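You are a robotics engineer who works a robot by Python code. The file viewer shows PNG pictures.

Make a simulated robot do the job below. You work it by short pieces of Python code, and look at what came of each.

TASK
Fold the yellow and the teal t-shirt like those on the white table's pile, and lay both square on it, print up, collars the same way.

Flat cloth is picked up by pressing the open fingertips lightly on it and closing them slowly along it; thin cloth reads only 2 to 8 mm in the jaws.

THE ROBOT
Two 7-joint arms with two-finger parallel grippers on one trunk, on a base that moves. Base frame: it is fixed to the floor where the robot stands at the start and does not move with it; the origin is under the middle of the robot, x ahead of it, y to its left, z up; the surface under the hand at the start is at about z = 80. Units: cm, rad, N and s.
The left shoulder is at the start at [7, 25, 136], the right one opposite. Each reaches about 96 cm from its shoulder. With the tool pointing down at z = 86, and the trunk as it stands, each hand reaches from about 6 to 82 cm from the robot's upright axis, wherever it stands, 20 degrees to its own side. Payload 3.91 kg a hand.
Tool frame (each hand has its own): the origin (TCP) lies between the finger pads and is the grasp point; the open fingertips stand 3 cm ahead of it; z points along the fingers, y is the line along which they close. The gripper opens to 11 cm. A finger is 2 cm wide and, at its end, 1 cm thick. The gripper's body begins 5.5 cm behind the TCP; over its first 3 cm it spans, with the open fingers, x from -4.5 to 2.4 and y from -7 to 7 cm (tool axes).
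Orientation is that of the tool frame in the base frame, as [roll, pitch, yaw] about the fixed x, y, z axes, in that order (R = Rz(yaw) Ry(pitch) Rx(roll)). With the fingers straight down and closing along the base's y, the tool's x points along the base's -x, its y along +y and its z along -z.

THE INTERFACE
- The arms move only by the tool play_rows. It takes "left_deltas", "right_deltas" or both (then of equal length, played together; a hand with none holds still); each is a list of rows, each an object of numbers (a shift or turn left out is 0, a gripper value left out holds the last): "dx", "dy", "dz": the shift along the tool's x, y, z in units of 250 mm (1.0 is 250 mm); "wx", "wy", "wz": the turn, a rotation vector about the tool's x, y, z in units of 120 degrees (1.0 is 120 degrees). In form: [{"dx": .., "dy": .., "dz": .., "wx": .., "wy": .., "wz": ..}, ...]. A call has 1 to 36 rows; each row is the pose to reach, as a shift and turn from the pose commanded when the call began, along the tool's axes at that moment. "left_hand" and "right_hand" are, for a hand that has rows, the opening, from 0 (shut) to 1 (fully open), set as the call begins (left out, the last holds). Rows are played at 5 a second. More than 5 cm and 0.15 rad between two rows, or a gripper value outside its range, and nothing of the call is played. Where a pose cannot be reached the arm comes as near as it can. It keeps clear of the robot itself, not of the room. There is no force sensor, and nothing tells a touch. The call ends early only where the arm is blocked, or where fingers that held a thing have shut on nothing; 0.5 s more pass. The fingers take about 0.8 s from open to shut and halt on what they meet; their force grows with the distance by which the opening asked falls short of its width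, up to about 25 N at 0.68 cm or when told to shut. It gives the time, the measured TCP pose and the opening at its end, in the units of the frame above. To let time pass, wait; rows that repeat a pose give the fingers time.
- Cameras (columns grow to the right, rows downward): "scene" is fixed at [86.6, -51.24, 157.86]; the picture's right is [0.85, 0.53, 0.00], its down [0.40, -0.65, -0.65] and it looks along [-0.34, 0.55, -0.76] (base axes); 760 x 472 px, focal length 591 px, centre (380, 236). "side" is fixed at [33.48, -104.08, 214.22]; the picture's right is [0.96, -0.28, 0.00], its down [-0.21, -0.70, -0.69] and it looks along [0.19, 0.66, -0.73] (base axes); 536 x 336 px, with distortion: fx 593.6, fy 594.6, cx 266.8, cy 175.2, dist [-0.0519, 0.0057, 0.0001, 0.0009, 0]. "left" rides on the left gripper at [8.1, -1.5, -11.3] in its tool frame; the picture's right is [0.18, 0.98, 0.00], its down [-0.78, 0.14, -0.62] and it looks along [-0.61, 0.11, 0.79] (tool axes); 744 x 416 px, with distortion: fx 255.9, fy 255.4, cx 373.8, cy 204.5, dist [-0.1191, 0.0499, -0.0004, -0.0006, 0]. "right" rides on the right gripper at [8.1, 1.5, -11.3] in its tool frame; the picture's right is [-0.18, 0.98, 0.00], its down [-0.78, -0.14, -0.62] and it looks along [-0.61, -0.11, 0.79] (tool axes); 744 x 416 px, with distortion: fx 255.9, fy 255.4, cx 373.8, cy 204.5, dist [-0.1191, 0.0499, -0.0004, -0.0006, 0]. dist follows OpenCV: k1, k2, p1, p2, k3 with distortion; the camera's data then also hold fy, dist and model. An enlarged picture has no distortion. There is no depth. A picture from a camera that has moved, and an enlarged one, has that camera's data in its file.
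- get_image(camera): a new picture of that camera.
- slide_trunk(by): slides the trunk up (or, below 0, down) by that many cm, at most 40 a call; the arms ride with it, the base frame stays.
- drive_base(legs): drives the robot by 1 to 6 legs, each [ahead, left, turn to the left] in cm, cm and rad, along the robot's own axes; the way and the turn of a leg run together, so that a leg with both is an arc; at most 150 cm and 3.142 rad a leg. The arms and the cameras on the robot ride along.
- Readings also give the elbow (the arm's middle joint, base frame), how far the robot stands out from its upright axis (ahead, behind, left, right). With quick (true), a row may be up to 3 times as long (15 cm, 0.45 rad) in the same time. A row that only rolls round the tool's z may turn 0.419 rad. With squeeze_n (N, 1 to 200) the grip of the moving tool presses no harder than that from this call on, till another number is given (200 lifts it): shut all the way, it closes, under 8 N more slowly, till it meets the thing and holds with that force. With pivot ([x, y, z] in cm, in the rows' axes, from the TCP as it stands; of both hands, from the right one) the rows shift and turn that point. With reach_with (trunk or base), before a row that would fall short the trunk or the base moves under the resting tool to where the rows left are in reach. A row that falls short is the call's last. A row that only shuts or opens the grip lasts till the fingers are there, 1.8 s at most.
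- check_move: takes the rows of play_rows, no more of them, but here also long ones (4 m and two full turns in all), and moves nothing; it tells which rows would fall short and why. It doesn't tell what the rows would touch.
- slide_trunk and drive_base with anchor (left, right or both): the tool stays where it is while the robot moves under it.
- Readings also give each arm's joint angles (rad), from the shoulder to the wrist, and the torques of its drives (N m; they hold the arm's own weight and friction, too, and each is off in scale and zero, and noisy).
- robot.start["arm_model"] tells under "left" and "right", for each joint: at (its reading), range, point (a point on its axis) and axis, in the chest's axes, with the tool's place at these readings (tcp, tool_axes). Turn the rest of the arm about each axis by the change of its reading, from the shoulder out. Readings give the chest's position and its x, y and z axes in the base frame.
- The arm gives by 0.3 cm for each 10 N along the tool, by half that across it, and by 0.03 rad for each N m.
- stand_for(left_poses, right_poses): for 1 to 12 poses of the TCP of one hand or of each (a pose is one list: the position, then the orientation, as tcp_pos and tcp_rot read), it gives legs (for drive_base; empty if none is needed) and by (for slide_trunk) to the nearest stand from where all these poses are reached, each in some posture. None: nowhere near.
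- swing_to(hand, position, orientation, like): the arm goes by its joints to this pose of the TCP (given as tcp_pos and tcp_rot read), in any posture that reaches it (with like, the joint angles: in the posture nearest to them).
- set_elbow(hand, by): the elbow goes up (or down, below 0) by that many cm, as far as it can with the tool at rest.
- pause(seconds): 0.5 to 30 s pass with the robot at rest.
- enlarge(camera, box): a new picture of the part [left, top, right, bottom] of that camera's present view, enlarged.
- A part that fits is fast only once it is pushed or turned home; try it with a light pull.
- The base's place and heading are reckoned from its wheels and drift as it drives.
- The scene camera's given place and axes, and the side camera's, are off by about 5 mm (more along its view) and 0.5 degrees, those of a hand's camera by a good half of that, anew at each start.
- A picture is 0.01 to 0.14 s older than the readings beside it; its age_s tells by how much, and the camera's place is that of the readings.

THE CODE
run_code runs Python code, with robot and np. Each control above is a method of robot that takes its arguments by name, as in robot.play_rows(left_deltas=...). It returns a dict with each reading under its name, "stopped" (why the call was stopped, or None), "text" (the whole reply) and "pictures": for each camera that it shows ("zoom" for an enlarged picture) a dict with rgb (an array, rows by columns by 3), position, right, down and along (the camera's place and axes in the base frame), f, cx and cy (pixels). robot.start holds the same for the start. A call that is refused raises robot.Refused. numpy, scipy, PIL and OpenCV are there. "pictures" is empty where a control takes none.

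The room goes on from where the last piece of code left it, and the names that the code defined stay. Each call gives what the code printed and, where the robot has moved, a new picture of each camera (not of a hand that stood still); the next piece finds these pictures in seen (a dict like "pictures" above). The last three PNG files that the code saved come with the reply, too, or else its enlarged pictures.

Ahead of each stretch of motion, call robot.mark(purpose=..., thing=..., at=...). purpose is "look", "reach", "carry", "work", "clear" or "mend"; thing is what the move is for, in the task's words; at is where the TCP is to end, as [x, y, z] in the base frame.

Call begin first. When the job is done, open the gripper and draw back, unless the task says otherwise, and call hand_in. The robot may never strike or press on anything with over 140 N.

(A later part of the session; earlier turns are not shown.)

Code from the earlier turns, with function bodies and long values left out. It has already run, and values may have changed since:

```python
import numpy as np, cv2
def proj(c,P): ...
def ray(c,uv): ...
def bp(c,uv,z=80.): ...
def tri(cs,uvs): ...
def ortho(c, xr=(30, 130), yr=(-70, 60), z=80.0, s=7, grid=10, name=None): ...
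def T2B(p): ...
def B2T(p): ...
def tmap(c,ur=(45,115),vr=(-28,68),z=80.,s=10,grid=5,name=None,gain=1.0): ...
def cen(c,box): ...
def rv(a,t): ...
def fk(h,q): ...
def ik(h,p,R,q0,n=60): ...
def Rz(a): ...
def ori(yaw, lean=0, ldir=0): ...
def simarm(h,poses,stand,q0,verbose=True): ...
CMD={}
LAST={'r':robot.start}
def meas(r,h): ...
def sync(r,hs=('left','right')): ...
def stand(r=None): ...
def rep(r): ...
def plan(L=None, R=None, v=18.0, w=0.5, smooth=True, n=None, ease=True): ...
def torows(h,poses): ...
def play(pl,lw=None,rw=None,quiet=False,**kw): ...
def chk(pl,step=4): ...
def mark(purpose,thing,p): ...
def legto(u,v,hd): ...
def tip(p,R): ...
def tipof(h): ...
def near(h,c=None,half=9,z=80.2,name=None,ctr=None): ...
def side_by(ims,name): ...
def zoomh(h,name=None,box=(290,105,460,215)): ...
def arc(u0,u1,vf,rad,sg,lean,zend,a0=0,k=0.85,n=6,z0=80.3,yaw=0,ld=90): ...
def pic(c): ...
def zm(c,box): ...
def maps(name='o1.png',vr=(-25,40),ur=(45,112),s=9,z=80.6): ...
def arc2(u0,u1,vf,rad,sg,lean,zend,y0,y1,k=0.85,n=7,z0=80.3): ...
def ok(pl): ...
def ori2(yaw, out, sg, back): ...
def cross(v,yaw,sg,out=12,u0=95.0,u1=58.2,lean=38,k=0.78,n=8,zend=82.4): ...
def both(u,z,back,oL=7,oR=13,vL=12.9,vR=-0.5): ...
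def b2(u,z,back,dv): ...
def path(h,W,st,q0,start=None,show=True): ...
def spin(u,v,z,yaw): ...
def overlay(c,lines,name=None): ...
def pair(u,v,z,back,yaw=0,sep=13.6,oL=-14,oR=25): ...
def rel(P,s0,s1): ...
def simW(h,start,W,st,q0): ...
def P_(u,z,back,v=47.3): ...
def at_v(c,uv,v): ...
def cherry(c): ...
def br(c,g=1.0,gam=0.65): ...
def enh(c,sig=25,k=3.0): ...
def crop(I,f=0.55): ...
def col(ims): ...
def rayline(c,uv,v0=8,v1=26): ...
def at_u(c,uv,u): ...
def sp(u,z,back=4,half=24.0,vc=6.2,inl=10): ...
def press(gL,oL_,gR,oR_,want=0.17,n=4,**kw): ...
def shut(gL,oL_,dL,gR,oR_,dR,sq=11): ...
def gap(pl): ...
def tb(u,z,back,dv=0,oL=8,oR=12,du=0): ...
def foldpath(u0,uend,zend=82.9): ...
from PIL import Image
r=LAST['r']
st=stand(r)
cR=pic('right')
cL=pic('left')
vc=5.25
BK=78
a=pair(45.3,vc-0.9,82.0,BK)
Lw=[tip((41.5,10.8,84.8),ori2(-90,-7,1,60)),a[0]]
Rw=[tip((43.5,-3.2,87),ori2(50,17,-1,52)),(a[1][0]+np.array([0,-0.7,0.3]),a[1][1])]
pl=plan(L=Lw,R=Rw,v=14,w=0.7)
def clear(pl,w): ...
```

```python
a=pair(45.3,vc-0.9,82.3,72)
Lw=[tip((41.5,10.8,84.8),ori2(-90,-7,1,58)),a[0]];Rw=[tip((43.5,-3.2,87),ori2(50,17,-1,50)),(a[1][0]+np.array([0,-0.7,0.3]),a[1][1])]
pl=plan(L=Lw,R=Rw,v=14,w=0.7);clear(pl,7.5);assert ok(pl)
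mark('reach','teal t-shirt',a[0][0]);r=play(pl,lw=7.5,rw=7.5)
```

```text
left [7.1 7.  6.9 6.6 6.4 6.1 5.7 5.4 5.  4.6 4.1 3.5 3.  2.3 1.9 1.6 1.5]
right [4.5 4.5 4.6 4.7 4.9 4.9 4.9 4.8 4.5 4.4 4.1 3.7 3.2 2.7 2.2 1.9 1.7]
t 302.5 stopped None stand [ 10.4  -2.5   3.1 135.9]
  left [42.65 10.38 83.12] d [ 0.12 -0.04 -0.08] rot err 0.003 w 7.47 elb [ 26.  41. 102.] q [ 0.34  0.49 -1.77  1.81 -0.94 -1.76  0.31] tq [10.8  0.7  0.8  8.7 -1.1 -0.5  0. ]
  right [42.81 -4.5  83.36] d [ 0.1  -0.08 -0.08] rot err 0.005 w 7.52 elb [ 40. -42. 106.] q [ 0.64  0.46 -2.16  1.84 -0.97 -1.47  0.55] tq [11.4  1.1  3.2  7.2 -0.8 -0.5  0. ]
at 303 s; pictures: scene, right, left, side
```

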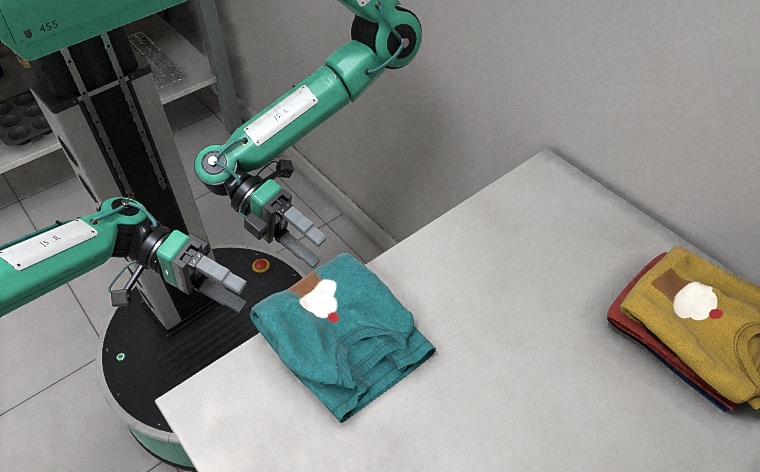

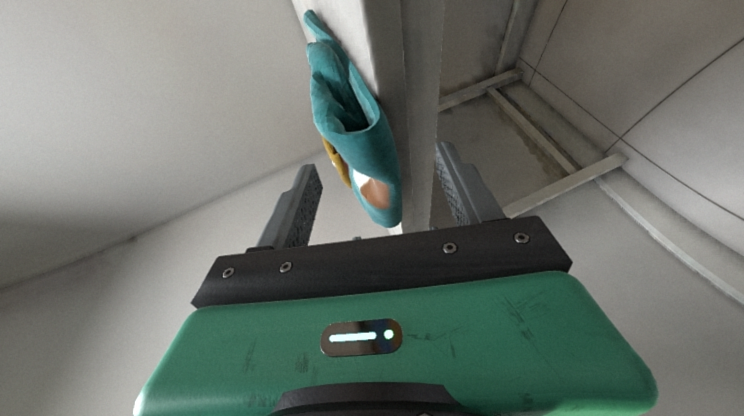

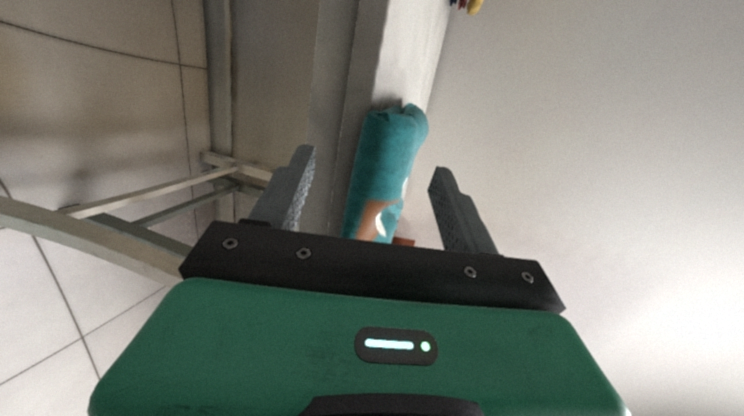

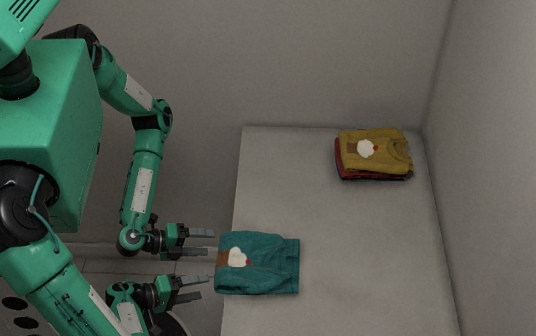

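```python
cL=seen['left'];cR=seen['right']
print(B2T(bp(cL,[(388,3),(374,85)],80.0)),B2T(bp(cR,[(363,3),(375,80)],80.35)))
b=pair(49.9,vc,81.3,78)
from PIL import ImageDraw
ims=[]
for h,c,box,(p,R) in(('left',cL,(250,40,510,250),b[0]),('right',cR,(250,20,510,250),b[1])):
    z=zm(h,box);im=Image.fromarray(np.clip(z['rgb']*1.3,0,255).astype('uint8'));d=ImageDraw.Draw(im)
    for w,col in((7.5,'red'),(0.85,'yellow')):
        for sy in(-1,1):
            P=[p+R@np.array([sx,sy*w/2,sz]) for sx,sz in((-1,0),(-1,3),(1,3),(1,0))]
            d.line([tuple(np.ravel(proj(z,T2B(q)))) for q in P],fill=col,width=2)
    zt=80.0 if h=='left' else 80.35
    d.line([tuple(np.ravel(proj(z,T2B(np.array([50.5,v,zt]))))) for v in np.linspace(-12,25,20)],fill='blue',width=1)
    ims.append(im)
side_by(ims,'m.png')
```

```text
[[50.53015493 21.73412952 80.        ]
 [50.5142901  16.12967073 80.        ]] [[ 48.81725134 -10.99543556  80.35      ]
 [ 49.2301767   -6.49306851  80.35      ]]
at 303 s; pictures: m.png
```

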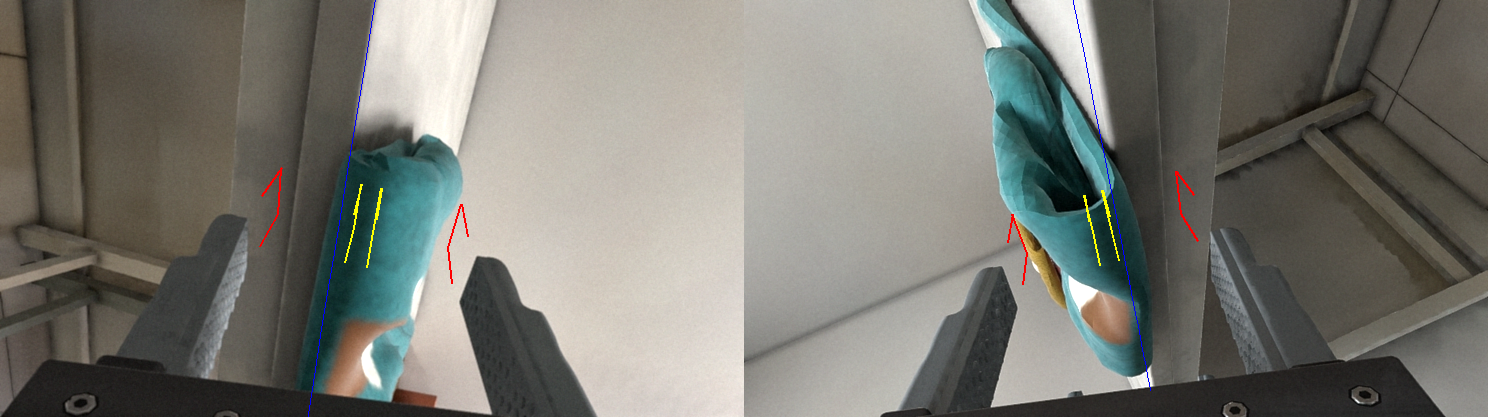

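```python
b0=pair(49.7,vc,81.8,78);b=pair(49.9,vc,81.1,78)
b=(b[0],(b[1][0]+np.array([-0.05,0,0]),b[1][1]))
pl=plan(L=[b0[0]],R=[b0[1]],v=8);assert ok(pl)
mark('reach','teal t-shirt',b[0][0]);r=play(pl,quiet=True)
pl=plan(L=[b[0]],R=[b[1]],n=3,ease=False);pl={h:x+[x[-1]]*3 for h,x in pl.items()}
r=play(pl,lw=0,rw=0,squeeze_n=25)
maps(z=81.5)
```

```text
t 305.2 stopped None stand [ 10.4  -2.5   3.1 135.8]
  left [47.19 11.3  81.59] d [ 0.14 -0.03 -0.12] rot err 0.006 w 0.76 elb [ 27.  40. 102.] q [ 0.37  0.47 -1.74  1.67 -0.98 -1.69  0.39] tq [12.2  1.5  1.4  6.7 -1.  -0.6 -0. ]
  right [47.27 -2.95 81.58] d [ 0.08 -0.13 -0.09] rot err 0.005 w 0.74 elb [ 41. -40. 106.] q [ 0.66  0.4  -2.14  1.68 -1.02 -1.43  0.6 ] tq [12.3  1.4  3.7  6.1 -0.6 -0.5 -0. ]
at 305 s; pictures: scene, right, left, side, o1.png
```

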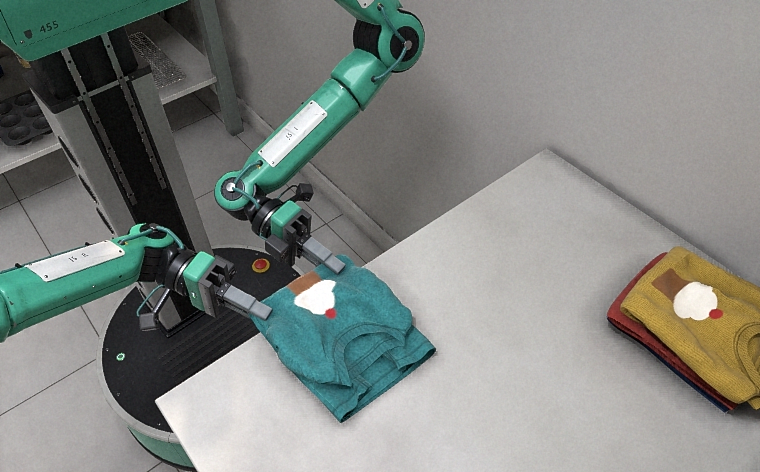

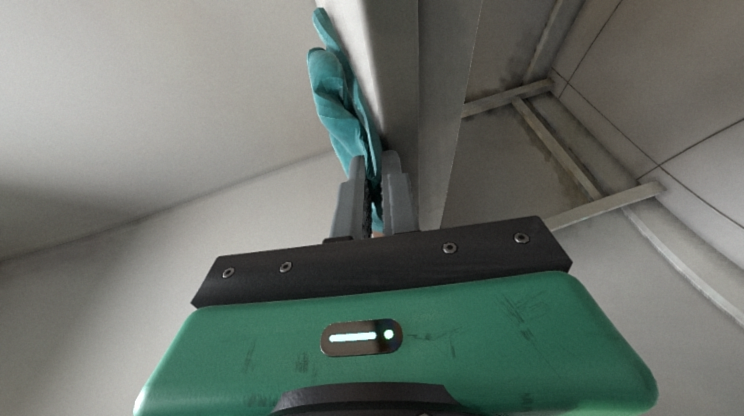

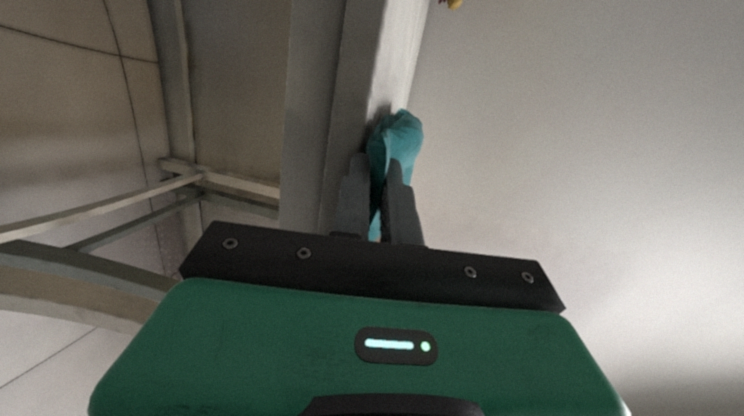

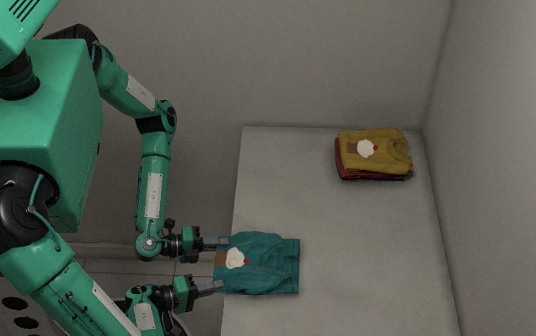

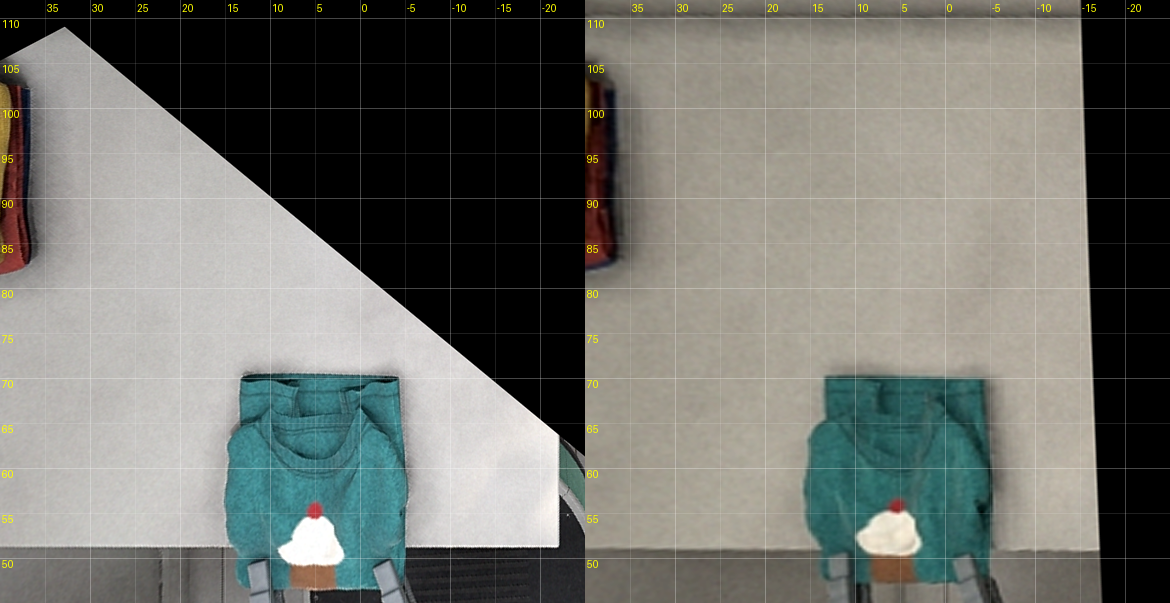

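```python
W=[pair(50.2,vc,83.5,72),pair(53.5,vc,89.5,52),pair(61,vc,98.5,30),pair(69,7,108.5,15,-10)]
pl=plan(L=[w[0] for w in W],R=[w[1] for w in W],v=15,w=0.55);chk(pl);print(gap(pl));assert ok(pl)
mark('carry','teal t-shirt',W[-1][0][0]);r=play(pl)
z1=zm('scene',[330,180,620,420]);Image.fromarray(z1['rgb']).save('z1.png')
```

```text
left 16 rows; max err 0.000 max elbow v 43 min elbow z 102 end q [ 0.99  0.43 -1.02  1.81  0.72 -1.96 -0.76] elb [ 46.  40. 117.]
right 16 rows; max err 0.000 max elbow v -40 min elbow z 106 end q [ 1.52  0.54 -1.73  1.91  1.16 -0.99  0.1 ] elb [ 54. -44. 134.]
every row is in reach
[14. 14. 14. 14. 14. 14. 14. 14. 14. 14. 14. 14. 14. 14. 14. 14.]
t 308.9 stopped None stand [ 10.7  -2.5   3.1 135.9]
  left [ 69.53  13.05 111.19] d [ 0.21 -0.06 -0.12] rot err 0.005 w 0.72 elb [ 48.  42. 122.] q [ 1.16  0.5  -1.23  1.83  0.89 -1.83 -0.62] tq [34.3  1.3  5.8  2.7 -0.6 -0.4 -0.1]
  right [ 66.94  -0.9  111.02] d [ 0.04 -0.08 -0.11] rot err 0.002 w 0.72 elb [ 55. -44. 134.] q [ 1.52  0.55 -1.72  1.94  1.14 -1.01  0.12] tq [24.7  0.3  9.7  0.7 -0.2  0.3  0. ]
at 309 s; pictures: scene, right, left, side, z1.png
```

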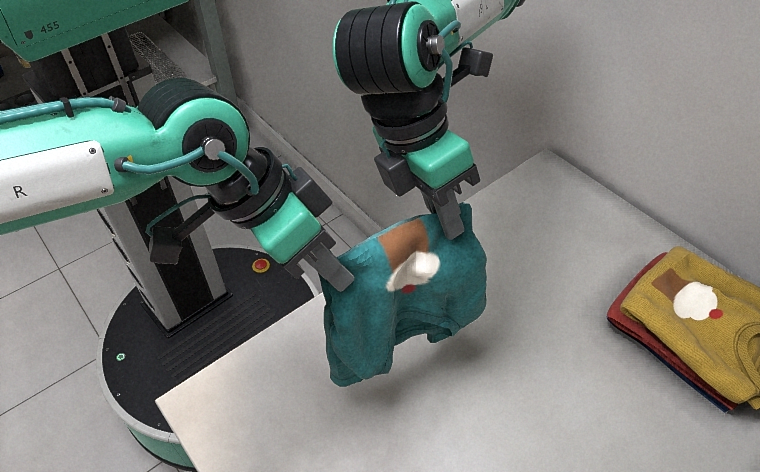

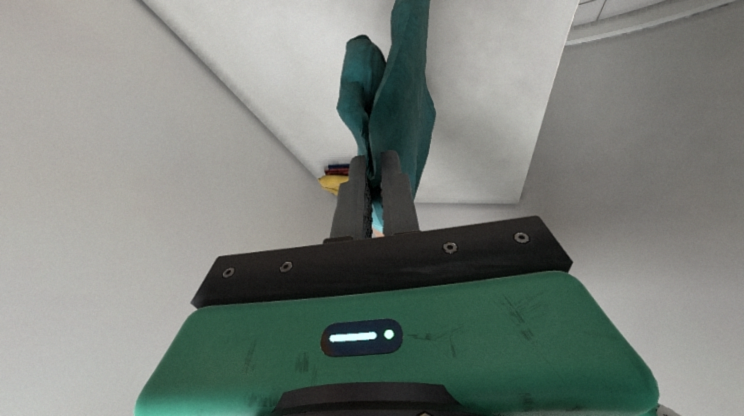

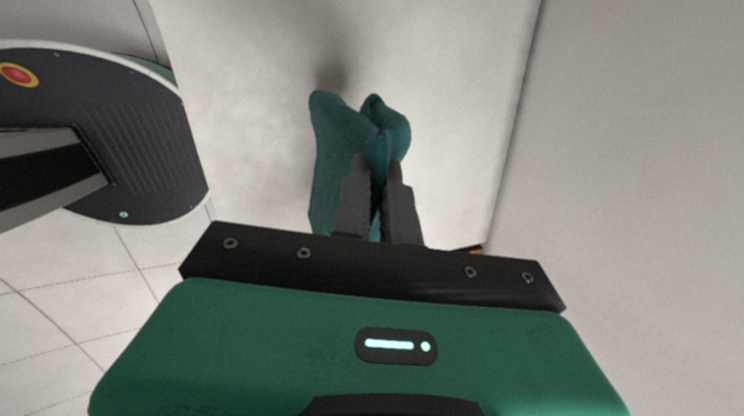

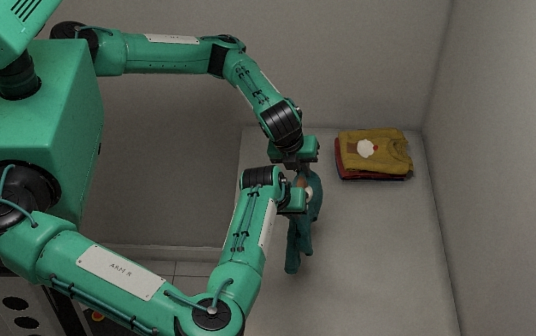

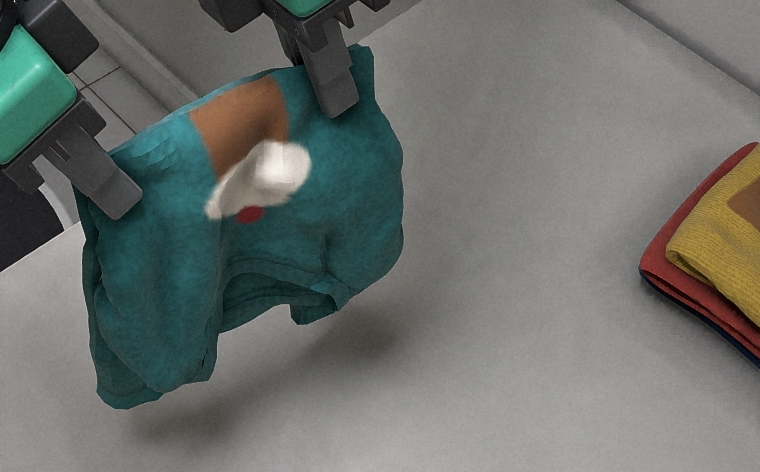

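```python
s1=zm('scene',[590,230,760,430]);s2=zm('side',[320,115,435,195])
side_by([tmap(s1,ur=(76,110),vr=(32,62),s=16,z=85.5,grid=2),tmap(s2,ur=(76,110),vr=(32,62),s=16,z=85.5,gain=1.6,grid=2)],'m.png')
side_by([tmap(s1,ur=(76,110),vr=(32,62),s=16,z=83.3,grid=2),tmap(s2,ur=(76,110),vr=(32,62),s=16,z=83.3,gain=1.6,grid=2)],'m2.png')
```

```text
at 311 s; pictures: m.png, m2.png
```

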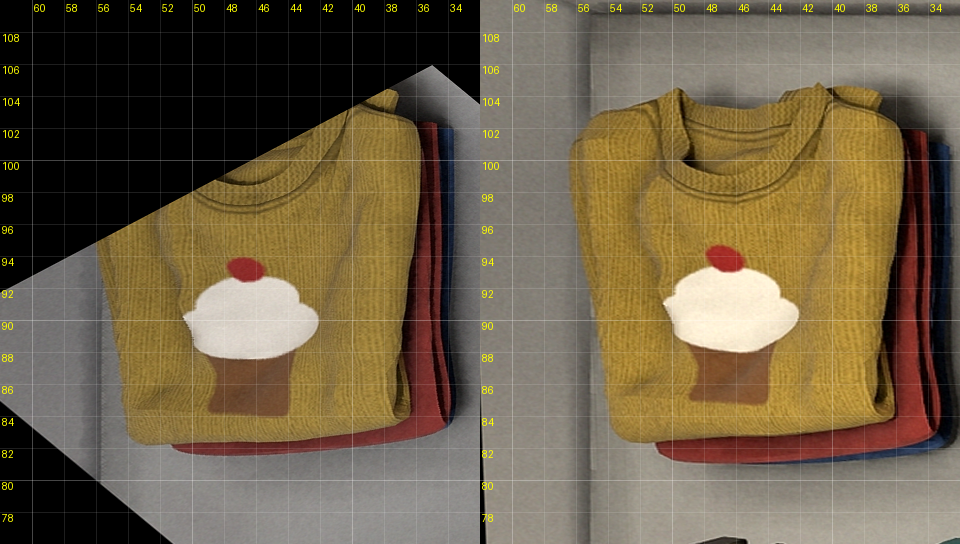

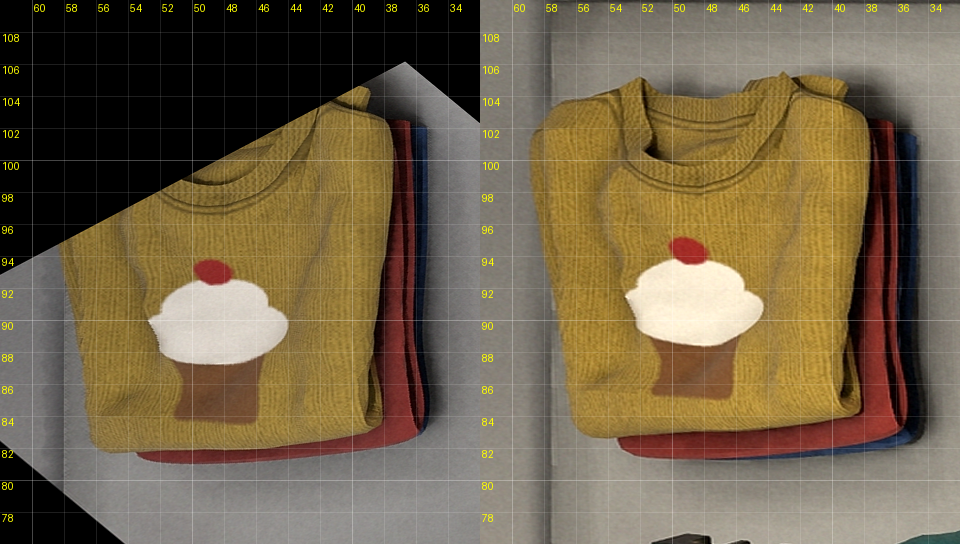

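```python
r=LAST['r'];s0=stand(r)
def PT(u,z,back,v=None,yaw=3.5):
    v=46.2+(u-84.4)*0.05 if v is None else v
    return pair(u,v,z,back,yaw,oL=-18,oR=28)
for st in[(25.5,-2.5,21,136),(26.5,-2,21,136),(26,-2,24,136)]:
    Ws=[pair(90,37,109,22,6,oL=-16,oR=27),PT(101.5,108.5,30),PT(100.6,104.5,30),PT(96.3,102,33),PT(90.8,97,38),PT(86.5,91.6,43),PT(84.4,88,46),PT(80,92.5,46),PT(76,95,46,v=42)]
    for i,h in enumerate(('left','right')):
        start=rel(CMD[h],s0,st)
        q,e,ev,mq4,o=simW(h,start,[w[i] for w in Ws],st,np.array(r[h+'_joint angles']))
        print(st,h,'start',np.round(start[0],1),'err %.3f elbv %.1f minq4 %.2f'%(e,ev,mq4),'elbv',np.round([a[2][3][1] for a in o][::2]))
```

```text
(25.5, -2.5, 21, 136) left start [ 76.5  30.4 111.4] err 0.000 elbv 58.0 minq4 0.77 elbv [52. 52. 52. 51. 48. 46. 51. 54. 55. 56. 58. 58.]
(25.5, -2.5, 21, 136) right start [ 78.5  16.4 111.2] err 0.000 elbv -1.9 minq4 0.55 elbv [-28. -25. -20. -14.  -5.  -2.  -5.  -5.  -5.  -5.  -6.  -8.]
(26.5, -2, 21, 136) left start [ 77.5  30.9 111.4] err 0.000 elbv 58.6 minq4 0.85 elbv [52. 53. 53. 52. 49. 48. 52. 55. 55. 57. 59. 59.]
(26.5, -2, 21, 136) right start [ 79.5  16.9 111.2] err 0.000 elbv -3.1 minq4 0.66 elbv [-27. -24. -19. -12.  -4.  -3.  -5.  -5.  -4.  -5.  -7.]
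(26, -2, 24, 136) left start [ 75.2  33.5 111.4] err 0.000 elbv 57.7 minq4 0.71 elbv [53. 53. 52. 50. 47. 46. 51. 54. 54. 56. 58. 58.]
(26, -2, 24, 136) right start [ 77.9  19.7 111.2] err 0.000 elbv -3.7 minq4 0.75 elbv [-25. -23. -18. -12.  -4.  -4.  -6.  -5.  -4.  -5.  -7.]
at 311 s; pictures: none, as the robot has not moved
```

```python
mark('carry','teal t-shirt',PT(101.3,108.5,30)[0][0])
r=robot.drive_base(legs=[legto(25.5,-2.5,21)]);sync(r);rep(r)
W=[pair(90,38,109.3,22,6,oL=-16,oR=27),PT(100.8,108.5,30)]
pl=plan(L=[w[0] for w in W],R=[w[1] for w in W],v=14,w=0.5);chk(pl);assert ok(pl)
r=play(pl)
s2=zm('side',[320,70,450,200]);Image.fromarray(np.clip(s2['rgb']*1.6,0,255).astype('uint8')).save('z2.png')
```

```text
t 313.2 stopped None stand [ 25.8  -2.4  21.1 135.9]
  left [ 77.    30.48 111.18] d [0. 0. 0.] rot err 0.000 w 0.72 elb [ 47.  52. 122.] q [ 1.16  0.5  -1.23  1.83  0.88 -1.84 -0.62] tq [35.3  0.5  6.1  3.6 -0.6 -0.2  0. ]
  right [ 78.83  16.38 111.04] d [0. 0. 0.] rot err 0.000 w 0.72 elb [ 80. -29. 134.] q [ 1.52  0.55 -1.72  1.94  1.14 -1.01  0.13] tq [24.4  0.5  9.9  0.6 -0.2  0.3 -0. ]
left 14 rows; max err 0.000 max elbow v 53 min elbow z 122 end q [ 1.3   0.34 -1.21  0.84  0.78 -1.15 -1.26] elb [ 53.  47. 126.]
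right 14 rows; max err 0.000 max elbow v -3 min elbow z 131 end q [ 1.44 -0.11 -1.65  0.65  1.3  -0.76 -0.51] elb [ 75.  -3. 131.]
every row is in reach
t 317.6 stopped None stand [ 25.9  -2.2  21.1 135.9]
  left [ 99.07  52.78 110.89] d [ 0.05 -0.02 -0.08] rot err 0.003 w 0.72 elb [ 53.  48. 126.] q [ 1.29  0.35 -1.18  0.88  0.76 -1.18 -1.25] tq [46.3  0.3  5.   3.2 -0.5  0.6  0.1]
  right [100.06  38.72 110.88] d [ 0.08 -0.02  0.09] rot err 0.004 w 0.7 elb [ 75.  -4. 131.] q [ 1.44 -0.09 -1.63  0.7   1.26 -0.78 -0.48] tq [31.1 -1.7  6.8 -0.2 -0.1  0.5 -0.1]
at 318 s; pictures: scene, right, left, side, z2.png
```

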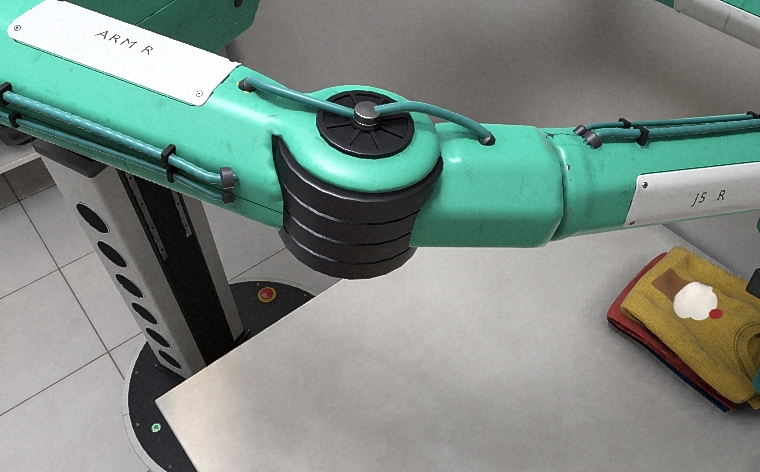

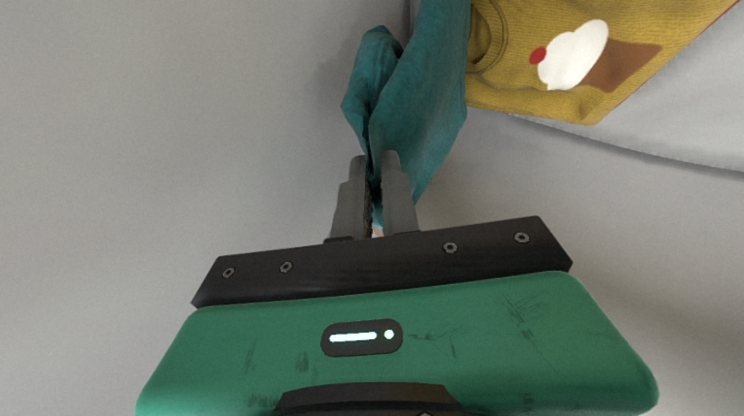

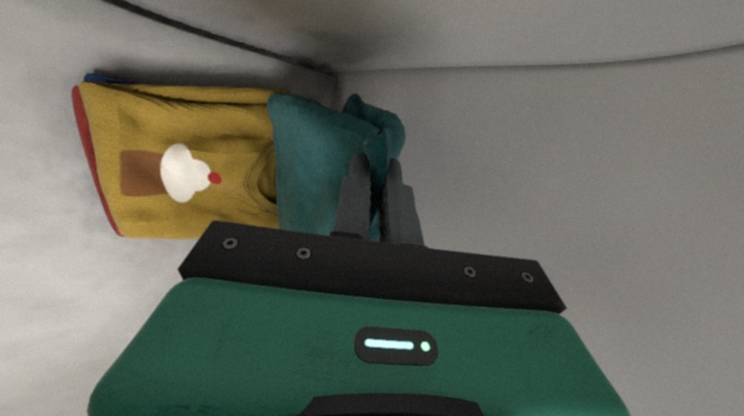

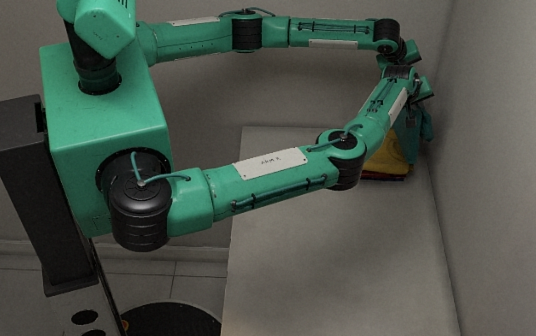

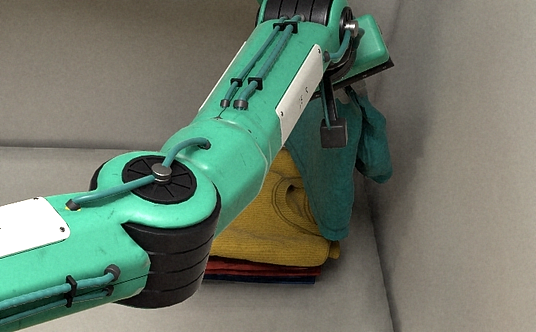

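```python
cL=seen['left'];cR=seen['right'];cS=seen['scene']
P,e=tri([cL,cR],[(214,178),(538,56)]);print('cherry told',B2T(P),e)
P,e=tri([s1,zm('side',[320,115,435,195])][:1]+[cL],[np.ravel(proj(s1,bp(cS,[(716,314)],86.5)[0])),(214,178)]);print('cherry scene+left',B2T(P),e)
zl=zm('left',[50,40,420,250]);zr=zm('right',[330,0,740,230])
Image.fromarray(np.clip(zl['rgb']*1.5,0,255).astype('uint8')).save('zl.png');Image.fromarray(np.clip(zr['rgb']*1.3,0,255).astype('uint8')).save('zr.png')
side_by([tmap(zl,ur=(76,110),vr=(32,62),s=16,z=85.5,gain=1.5,grid=2),tmap(zr,ur=(76,110),vr=(32,62),s=16,z=85.5,gain=1.3,grid=2)],'m.png')
for z in(87,88,89):print(z,B2T(bp(s2,[(336,240)],z)),B2T(bp(cL,[(272,96)],z)))
```

```text
cherry told [92.53465813 45.86984519 86.14213424] [0.9799370836564719, 1.0832568881597315]
cherry scene+left [92.96170641 45.93827268 86.20385961] [6.043549937867381, 2.8202173881386656]
87 [[103.90580522  38.46697331  87.        ]] [[98.47140055 57.07632232 87.        ]]
88 [[103.60063461  37.47405949  88.        ]] [[98.25736554 57.05822547 88.        ]]
89 [[103.295464    36.48114567  89.        ]] [[98.04333054 57.04012862 89.        ]]
at 318 s; pictures: zl.png, zr.png, m.png
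```

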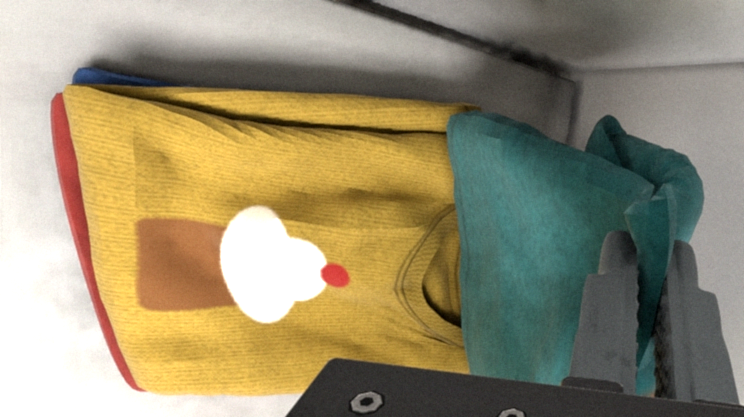

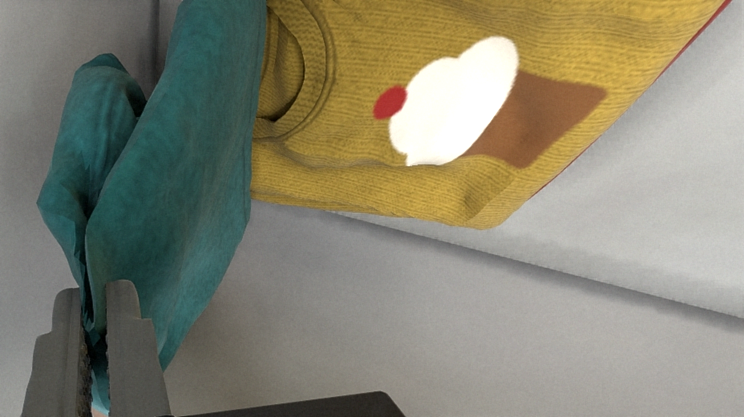

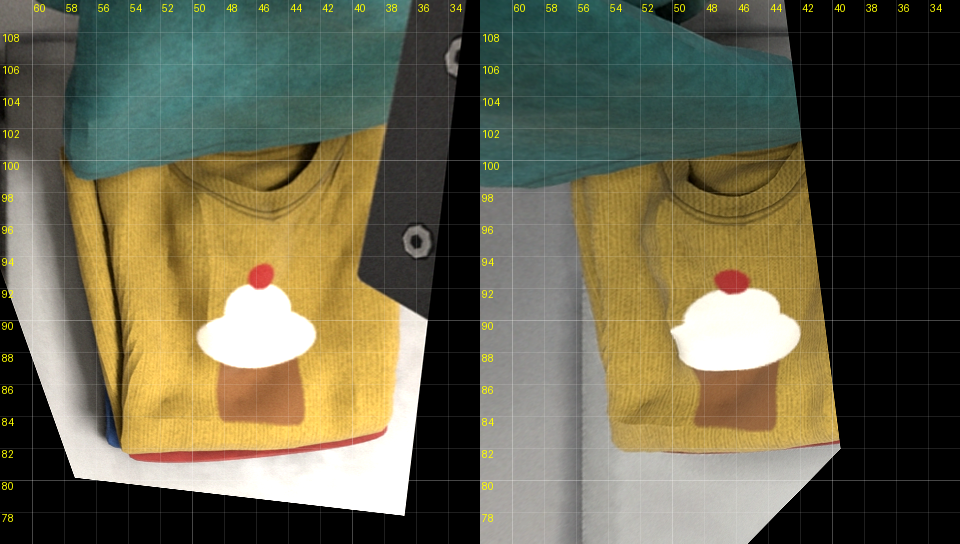

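```python
P,e=tri([zl,zr],[(451,119),(247,220)]);print('hem left',B2T(P),e)
P,e=tri([zl,zr],[(66,87),(497,225)]);print('yellow near-left',B2T(P),e)
P,e=tri([zl,zr,],[(396,285),(333,75)]);print('yellow neck',B2T(P),e)
for z in(87.5,88.5,89.5):print(z,np.round(B2T(bp(zl,[(451,119),(457,220),(462,300),(470,370)],z)),1).tolist(),np.round(B2T(bp(zr,[(247,220),(253,130),(267,5)],z)),1).tolist())
print(tipof('left'),tipof('right'))
```

```text
hem left [98.44153145 56.97130861 87.37556159] [2.9453014058696363, 2.0831895066597443]
yellow near-left [81.39467319 54.16235886 84.2967385 ] [2.887048925322907, 1.547007311787281]
yellow neck [96.2769101  45.24314903 85.57717503] [1.7872854281489436, 1.9774716943515527]
87.5 [[98.6, 57.0, 87.5], [99.6, 50.7, 87.5], [100.5, 45.0, 87.5], [101.7, 39.2, 87.5]] [[98.3, 56.8, 87.5], [99.8, 48.4, 87.5], [100.8, 41.1, 87.5]]
88.5 [[98.4, 57.0, 88.5], [99.3, 50.9, 88.5], [100.2, 45.3, 88.5], [101.4, 39.7, 88.5]] [[98.2, 55.7, 88.5], [99.7, 47.6, 88.5], [100.6, 40.6, 88.5]]
89.5 [[98.1, 57.0, 89.5], [99.1, 51.0, 89.5], [99.9, 45.6, 89.5], [101.0, 40.2, 89.5]] [[98.1, 54.6, 89.5], [99.5, 46.8, 89.5], [100.5, 40.0, 89.5]]
[100.38486993  53.80731663 108.5       ] [101.21513007  40.23268337 108.5       ]
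at 318 s; pictures: none, as the robot has not moved
```

```python
W=[PT(103.0,108,35,46.6,-1.5),PT(102.6,105.6,36,46.6,-1)]
pl=plan(L=[w[0] for w in W],R=[w[1] for w in W],v=6,w=0.4);chk(pl);assert ok(pl)
mark('carry','teal t-shirt',PT(84.2,88.2,46,46.1)[0][0]);r=play(pl)
def views():
    s2=zm('side',[320,80,450,200]);Image.fromarray(np.clip(s2['rgb']*1.6,0,255).astype('uint8')).save('z2.png');return s2
s2=views()
zl=zm('left',[0,0,420,250]);zr=zm('right',[330,0,744,230])
side_by([tmap(zl,ur=(76,110),vr=(32,62),s=16,z=85.5,gain=1.5,grid=2),tmap(zr,ur=(76,110),vr=(32,62),s=16,z=85.5,gain=1.3,grid=2)],'m.png')
```

```text
left 7 rows; max err 0.000 max elbow v 47 min elbow z 124 end q [ 1.24  0.32 -1.17  0.79  0.74 -0.97 -1.3 ] elb [ 53.  47. 124.]
right 7 rows; max err 0.000 max elbow v -3 min elbow z 129 end q [ 1.4  -0.12 -1.73  0.66  1.09 -0.69 -0.28] elb [ 75.  -3. 129.]
every row is in reach
t 320.0 stopped None stand [ 25.9  -2.2  21.1 135.8]
  left [101.08  52.53 107.89] d [ 0.06  0.03 -0.02] rot err 0.003 w 0.72 elb [ 53.  47. 125.] q [ 1.25  0.34 -1.2   0.83  0.76 -0.98 -1.28] tq [46.6  0.5  4.4  3.8 -0.5  0.7 -0.2]
  right [100.95  38.46 107.76] d [0.05 0.04 0.02] rot err 0.002 w 0.7 elb [ 75.  -3. 130.] q [ 1.42 -0.11 -1.75  0.7   1.09 -0.7  -0.24] tq [31.6 -0.9  6.3 -0.6 -0.2  0.4 -0.1]
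at 320 s; pictures: scene, right, left, side, z2.png, m.png
```

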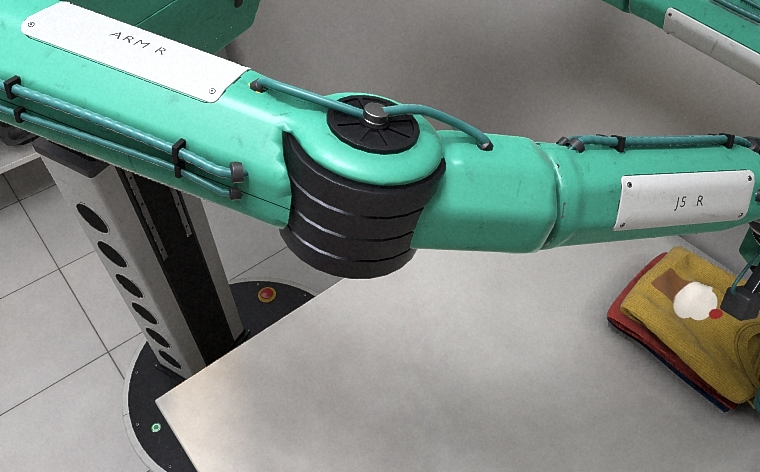

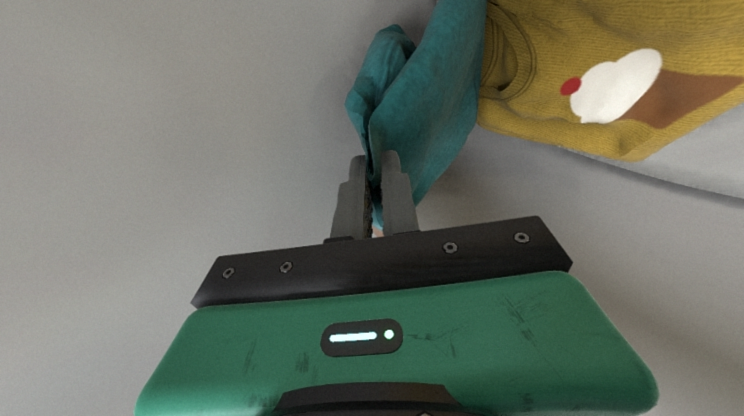

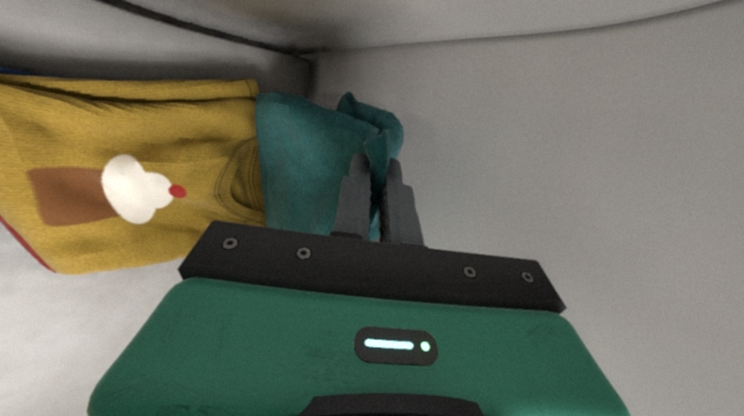

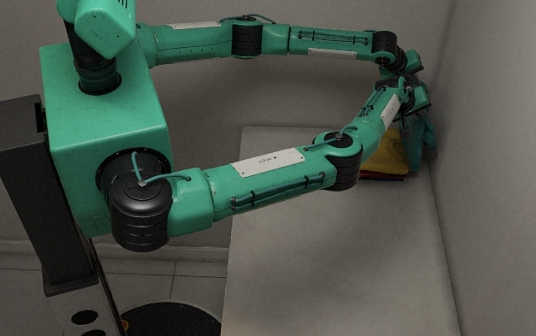

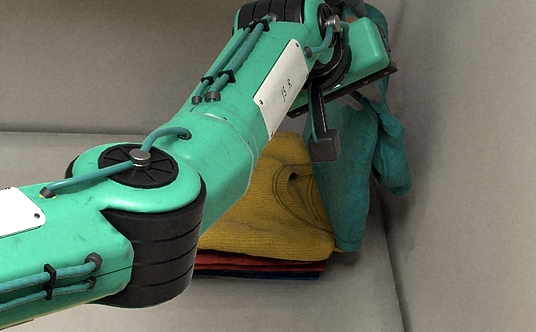

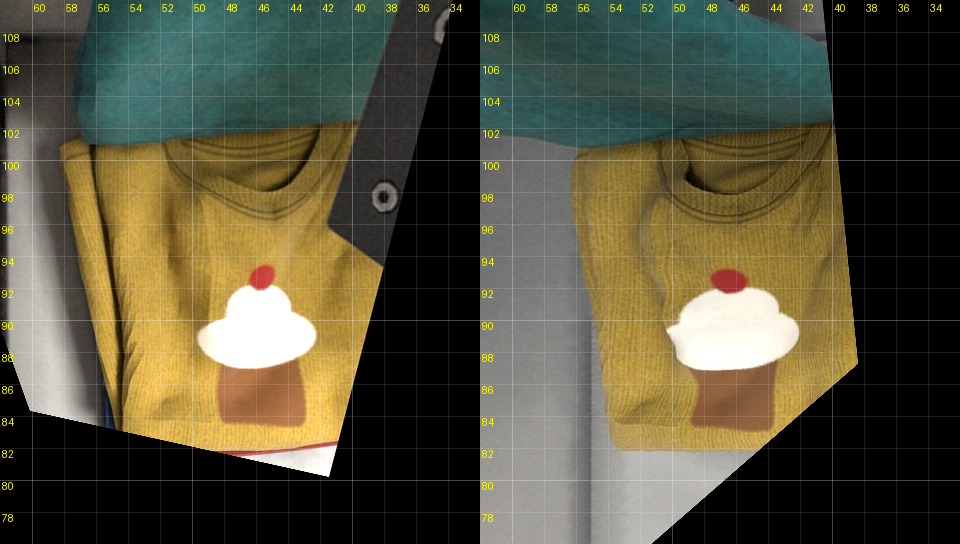

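```python
W=[PT(97,102.8,37,46.6,1.5),PT(90.8,97.5,40,46.4,3),PT(86.2,92.2,44,46.2,4),PT(84.2,89.2,46,46.1,4.5)]
pl=plan(L=[w[0] for w in W],R=[w[1] for w in W],v=10,w=0.4);chk(pl);assert ok(pl)
r=play(pl)
s2=zm('side',[300,90,450,200]);Image.fromarray(np.clip(s2['rgb']*1.6,0,255).astype('uint8')).save('z2.png')
s1=zm('scene',[560,230,760,430]);Image.fromarray(s1['rgb']).save('z1.png')
```

```text
left 15 rows; max err 0.000 max elbow v 55 min elbow z 114 end q [ 0.78  0.72 -1.22  1.45  0.19 -0.86 -0.61] elb [ 35.  55. 114.]
right 15 rows; max err 0.000 max elbow v -3 min elbow z 120 end q [ 1.17 -0.09 -1.95  1.08  0.27 -0.81  0.49] elb [ 73.  -5. 120.]
every row is in reach
t 324.5 stopped None stand [ 25.7  -2.1  21.1 135.9]
  left [81.72 51.81 91.12] d [ 0.03  0.01 -0.06] rot err 0.005 w 0.7 elb [ 35.  55. 114.] q [ 0.77  0.72 -1.19  1.46  0.19 -0.86 -0.62] tq [30.2  6.1  4.8  4.8 -0.7  0.2  0. ]
  right [83.05 37.8  91.06] d [0.11 0.04 0.02] rot err 0.002 w 0.7 elb [ 73.  -5. 120.] q [ 1.18 -0.09 -1.95  1.09  0.26 -0.82  0.49] tq [25.5 -4.3  7.6  1.2 -0.7 -0.2 -0. ]
at 325 s; pictures: scene, right, left, side, z2.png, z1.png
```

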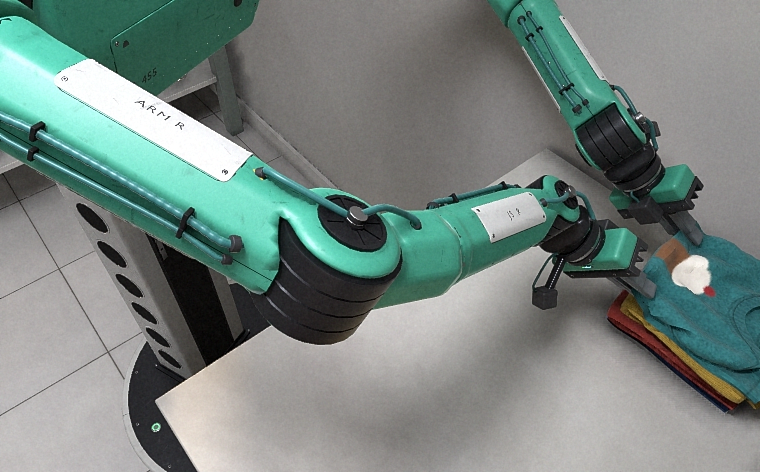

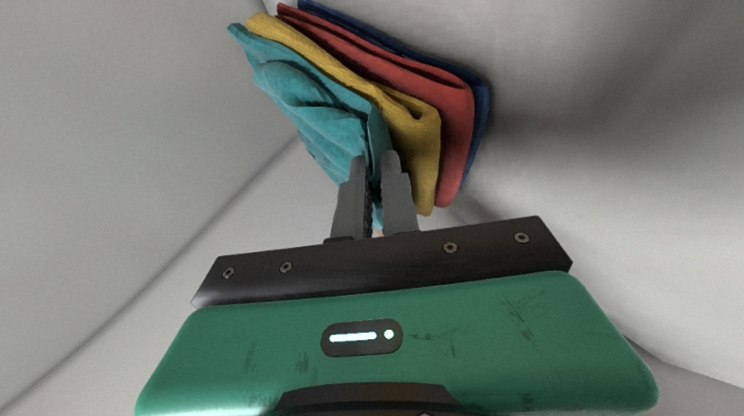

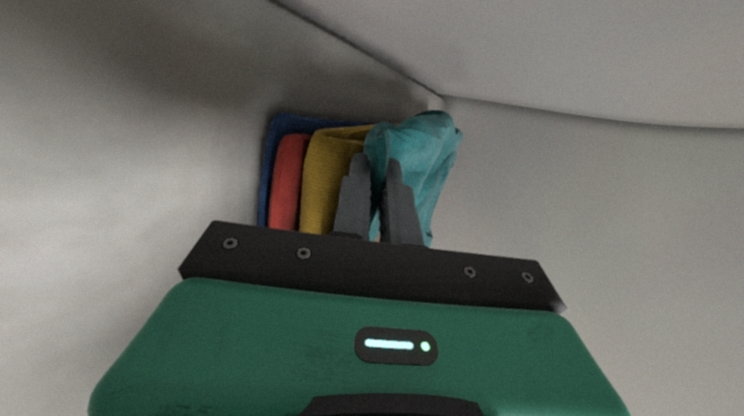

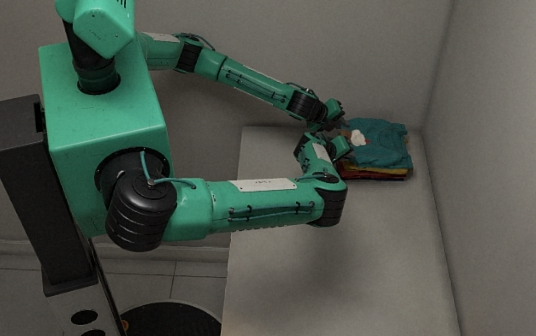

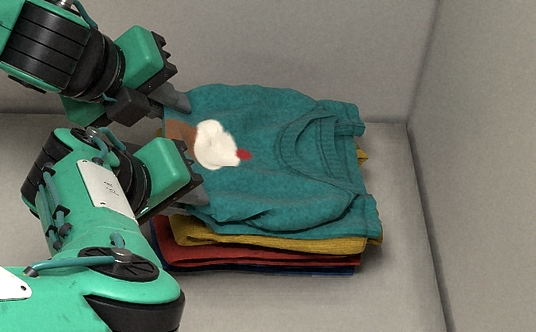

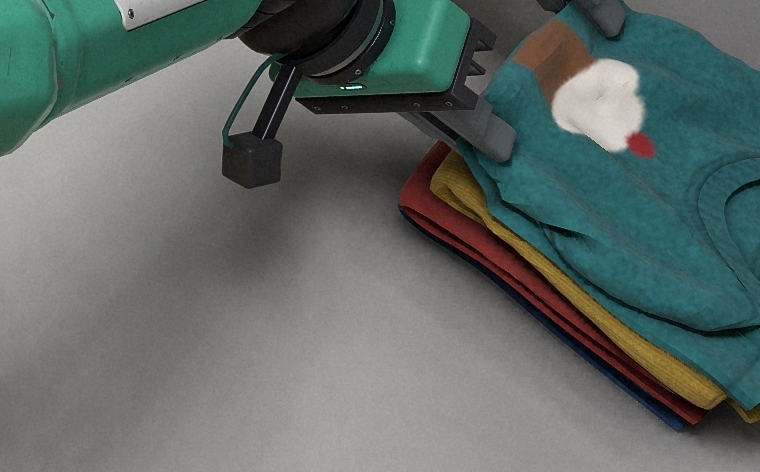

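```python
zr=zm('right',[200,0,520,230]);zl=zm('left',[230,80,490,250])
Image.fromarray(np.clip(zl['rgb']*1.6,0,255).astype('uint8')).save('zl.png');Image.fromarray(np.clip(zr['rgb']*1.2,0,255).astype('uint8')).save('zr.png')
side_by([tmap(s1,ur=(76,110),vr=(32,62),s=16,z=88,grid=2),tmap(s2,ur=(76,110),vr=(32,62),s=16,z=88,gain=1.6,grid=2)],'m.png')
P,e=tri([s1,s2],[(641,145),(244,155)]);print('teal cherry fixed',B2T(P),e)
```

```text
teal cherry fixed [90.88809326 46.22187744 88.75893213] [2.1427144413542987, 1.2453710227688801]
at 325 s; pictures: zl.png, zr.png, m.png
```

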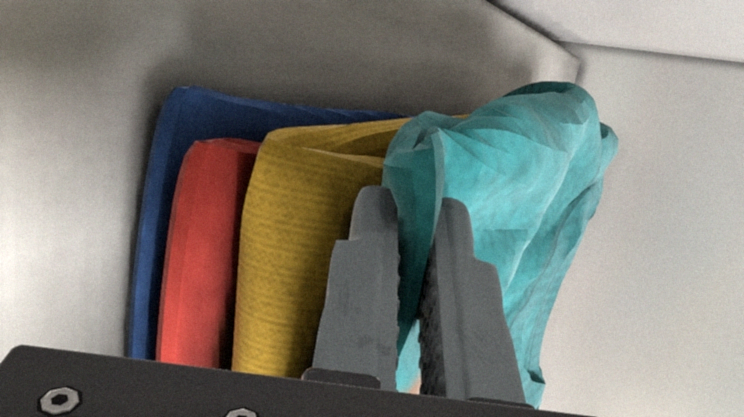

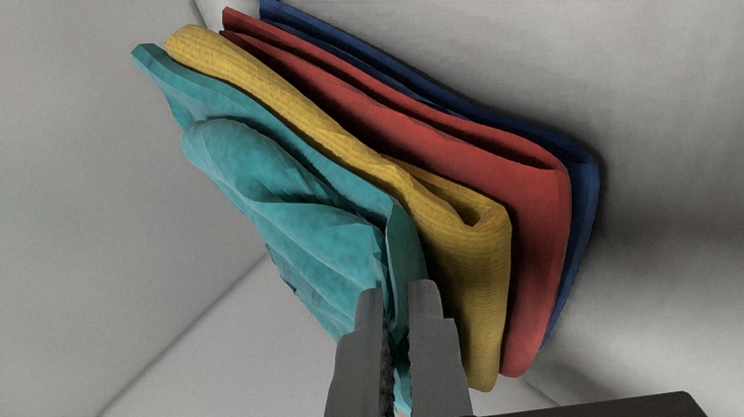

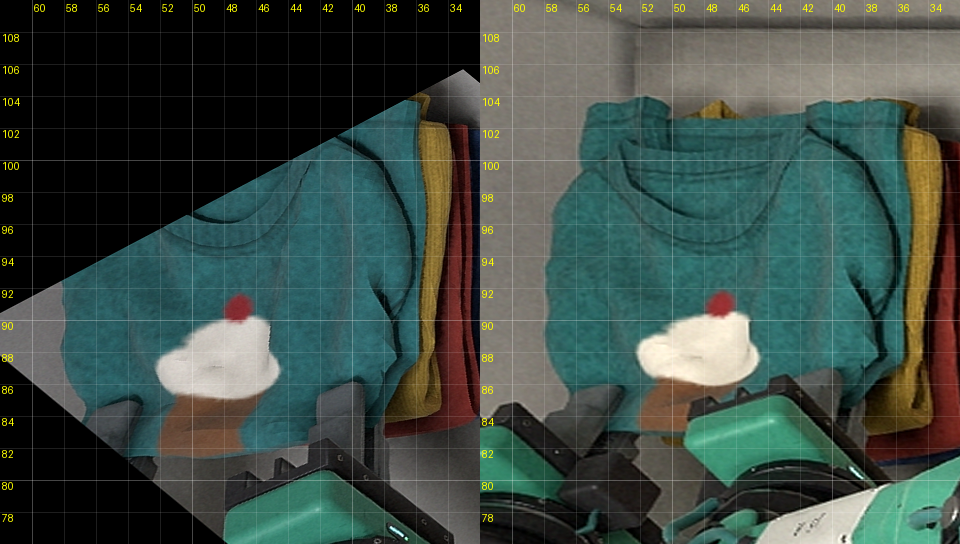

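```python
W=PT(84.5,88.9,46,46.0,4.5)
pl=plan(L=[W[0]],R=[W[1]],n=2,ease=False);pl={h:x+[x[-1]]*2 for h,x in pl.items()}
mark('clear','teal t-shirt',W[0][0]);r=play(pl,lw=6.0,rw=6.0)
s2=zm('side',[300,90,450,200]);Image.fromarray(np.clip(s2['rgb']*1.6,0,255).astype('uint8')).save('z2.png')
zr=zm('right',[200,0,540,250]);zl=zm('left',[210,70,530,260])
Image.fromarray(np.clip(zl['rgb']*1.6,0,255).astype('uint8')).save('zl.png');Image.fromarray(np.clip(zr['rgb']*1.2,0,255).astype('uint8')).save('zr.png')
```

```text
t 325.5 stopped None stand [ 25.7  -2.1  21.1 135.9]
  left [82.07 51.7  90.81] d [ 0.07  0.01 -0.07] rot err 0.006 w 6.0 elb [ 35.  54. 114.] q [ 0.77  0.71 -1.19  1.45  0.18 -0.85 -0.62] tq [31.1  6.9  5.3  5.1 -0.7  0.2  0.1]
  right [83.26 37.7  90.86] d [0.01 0.04 0.12] rot err 0.003 w 5.97 elb [ 73.  -5. 120.] q [ 1.17 -0.09 -1.95  1.08  0.26 -0.81  0.48] tq [25.9 -4.   7.6  1.1 -0.6 -0.1  0. ]
at 326 s; pictures: scene, right, left, side, z2.png, zl.png, zr.png
```

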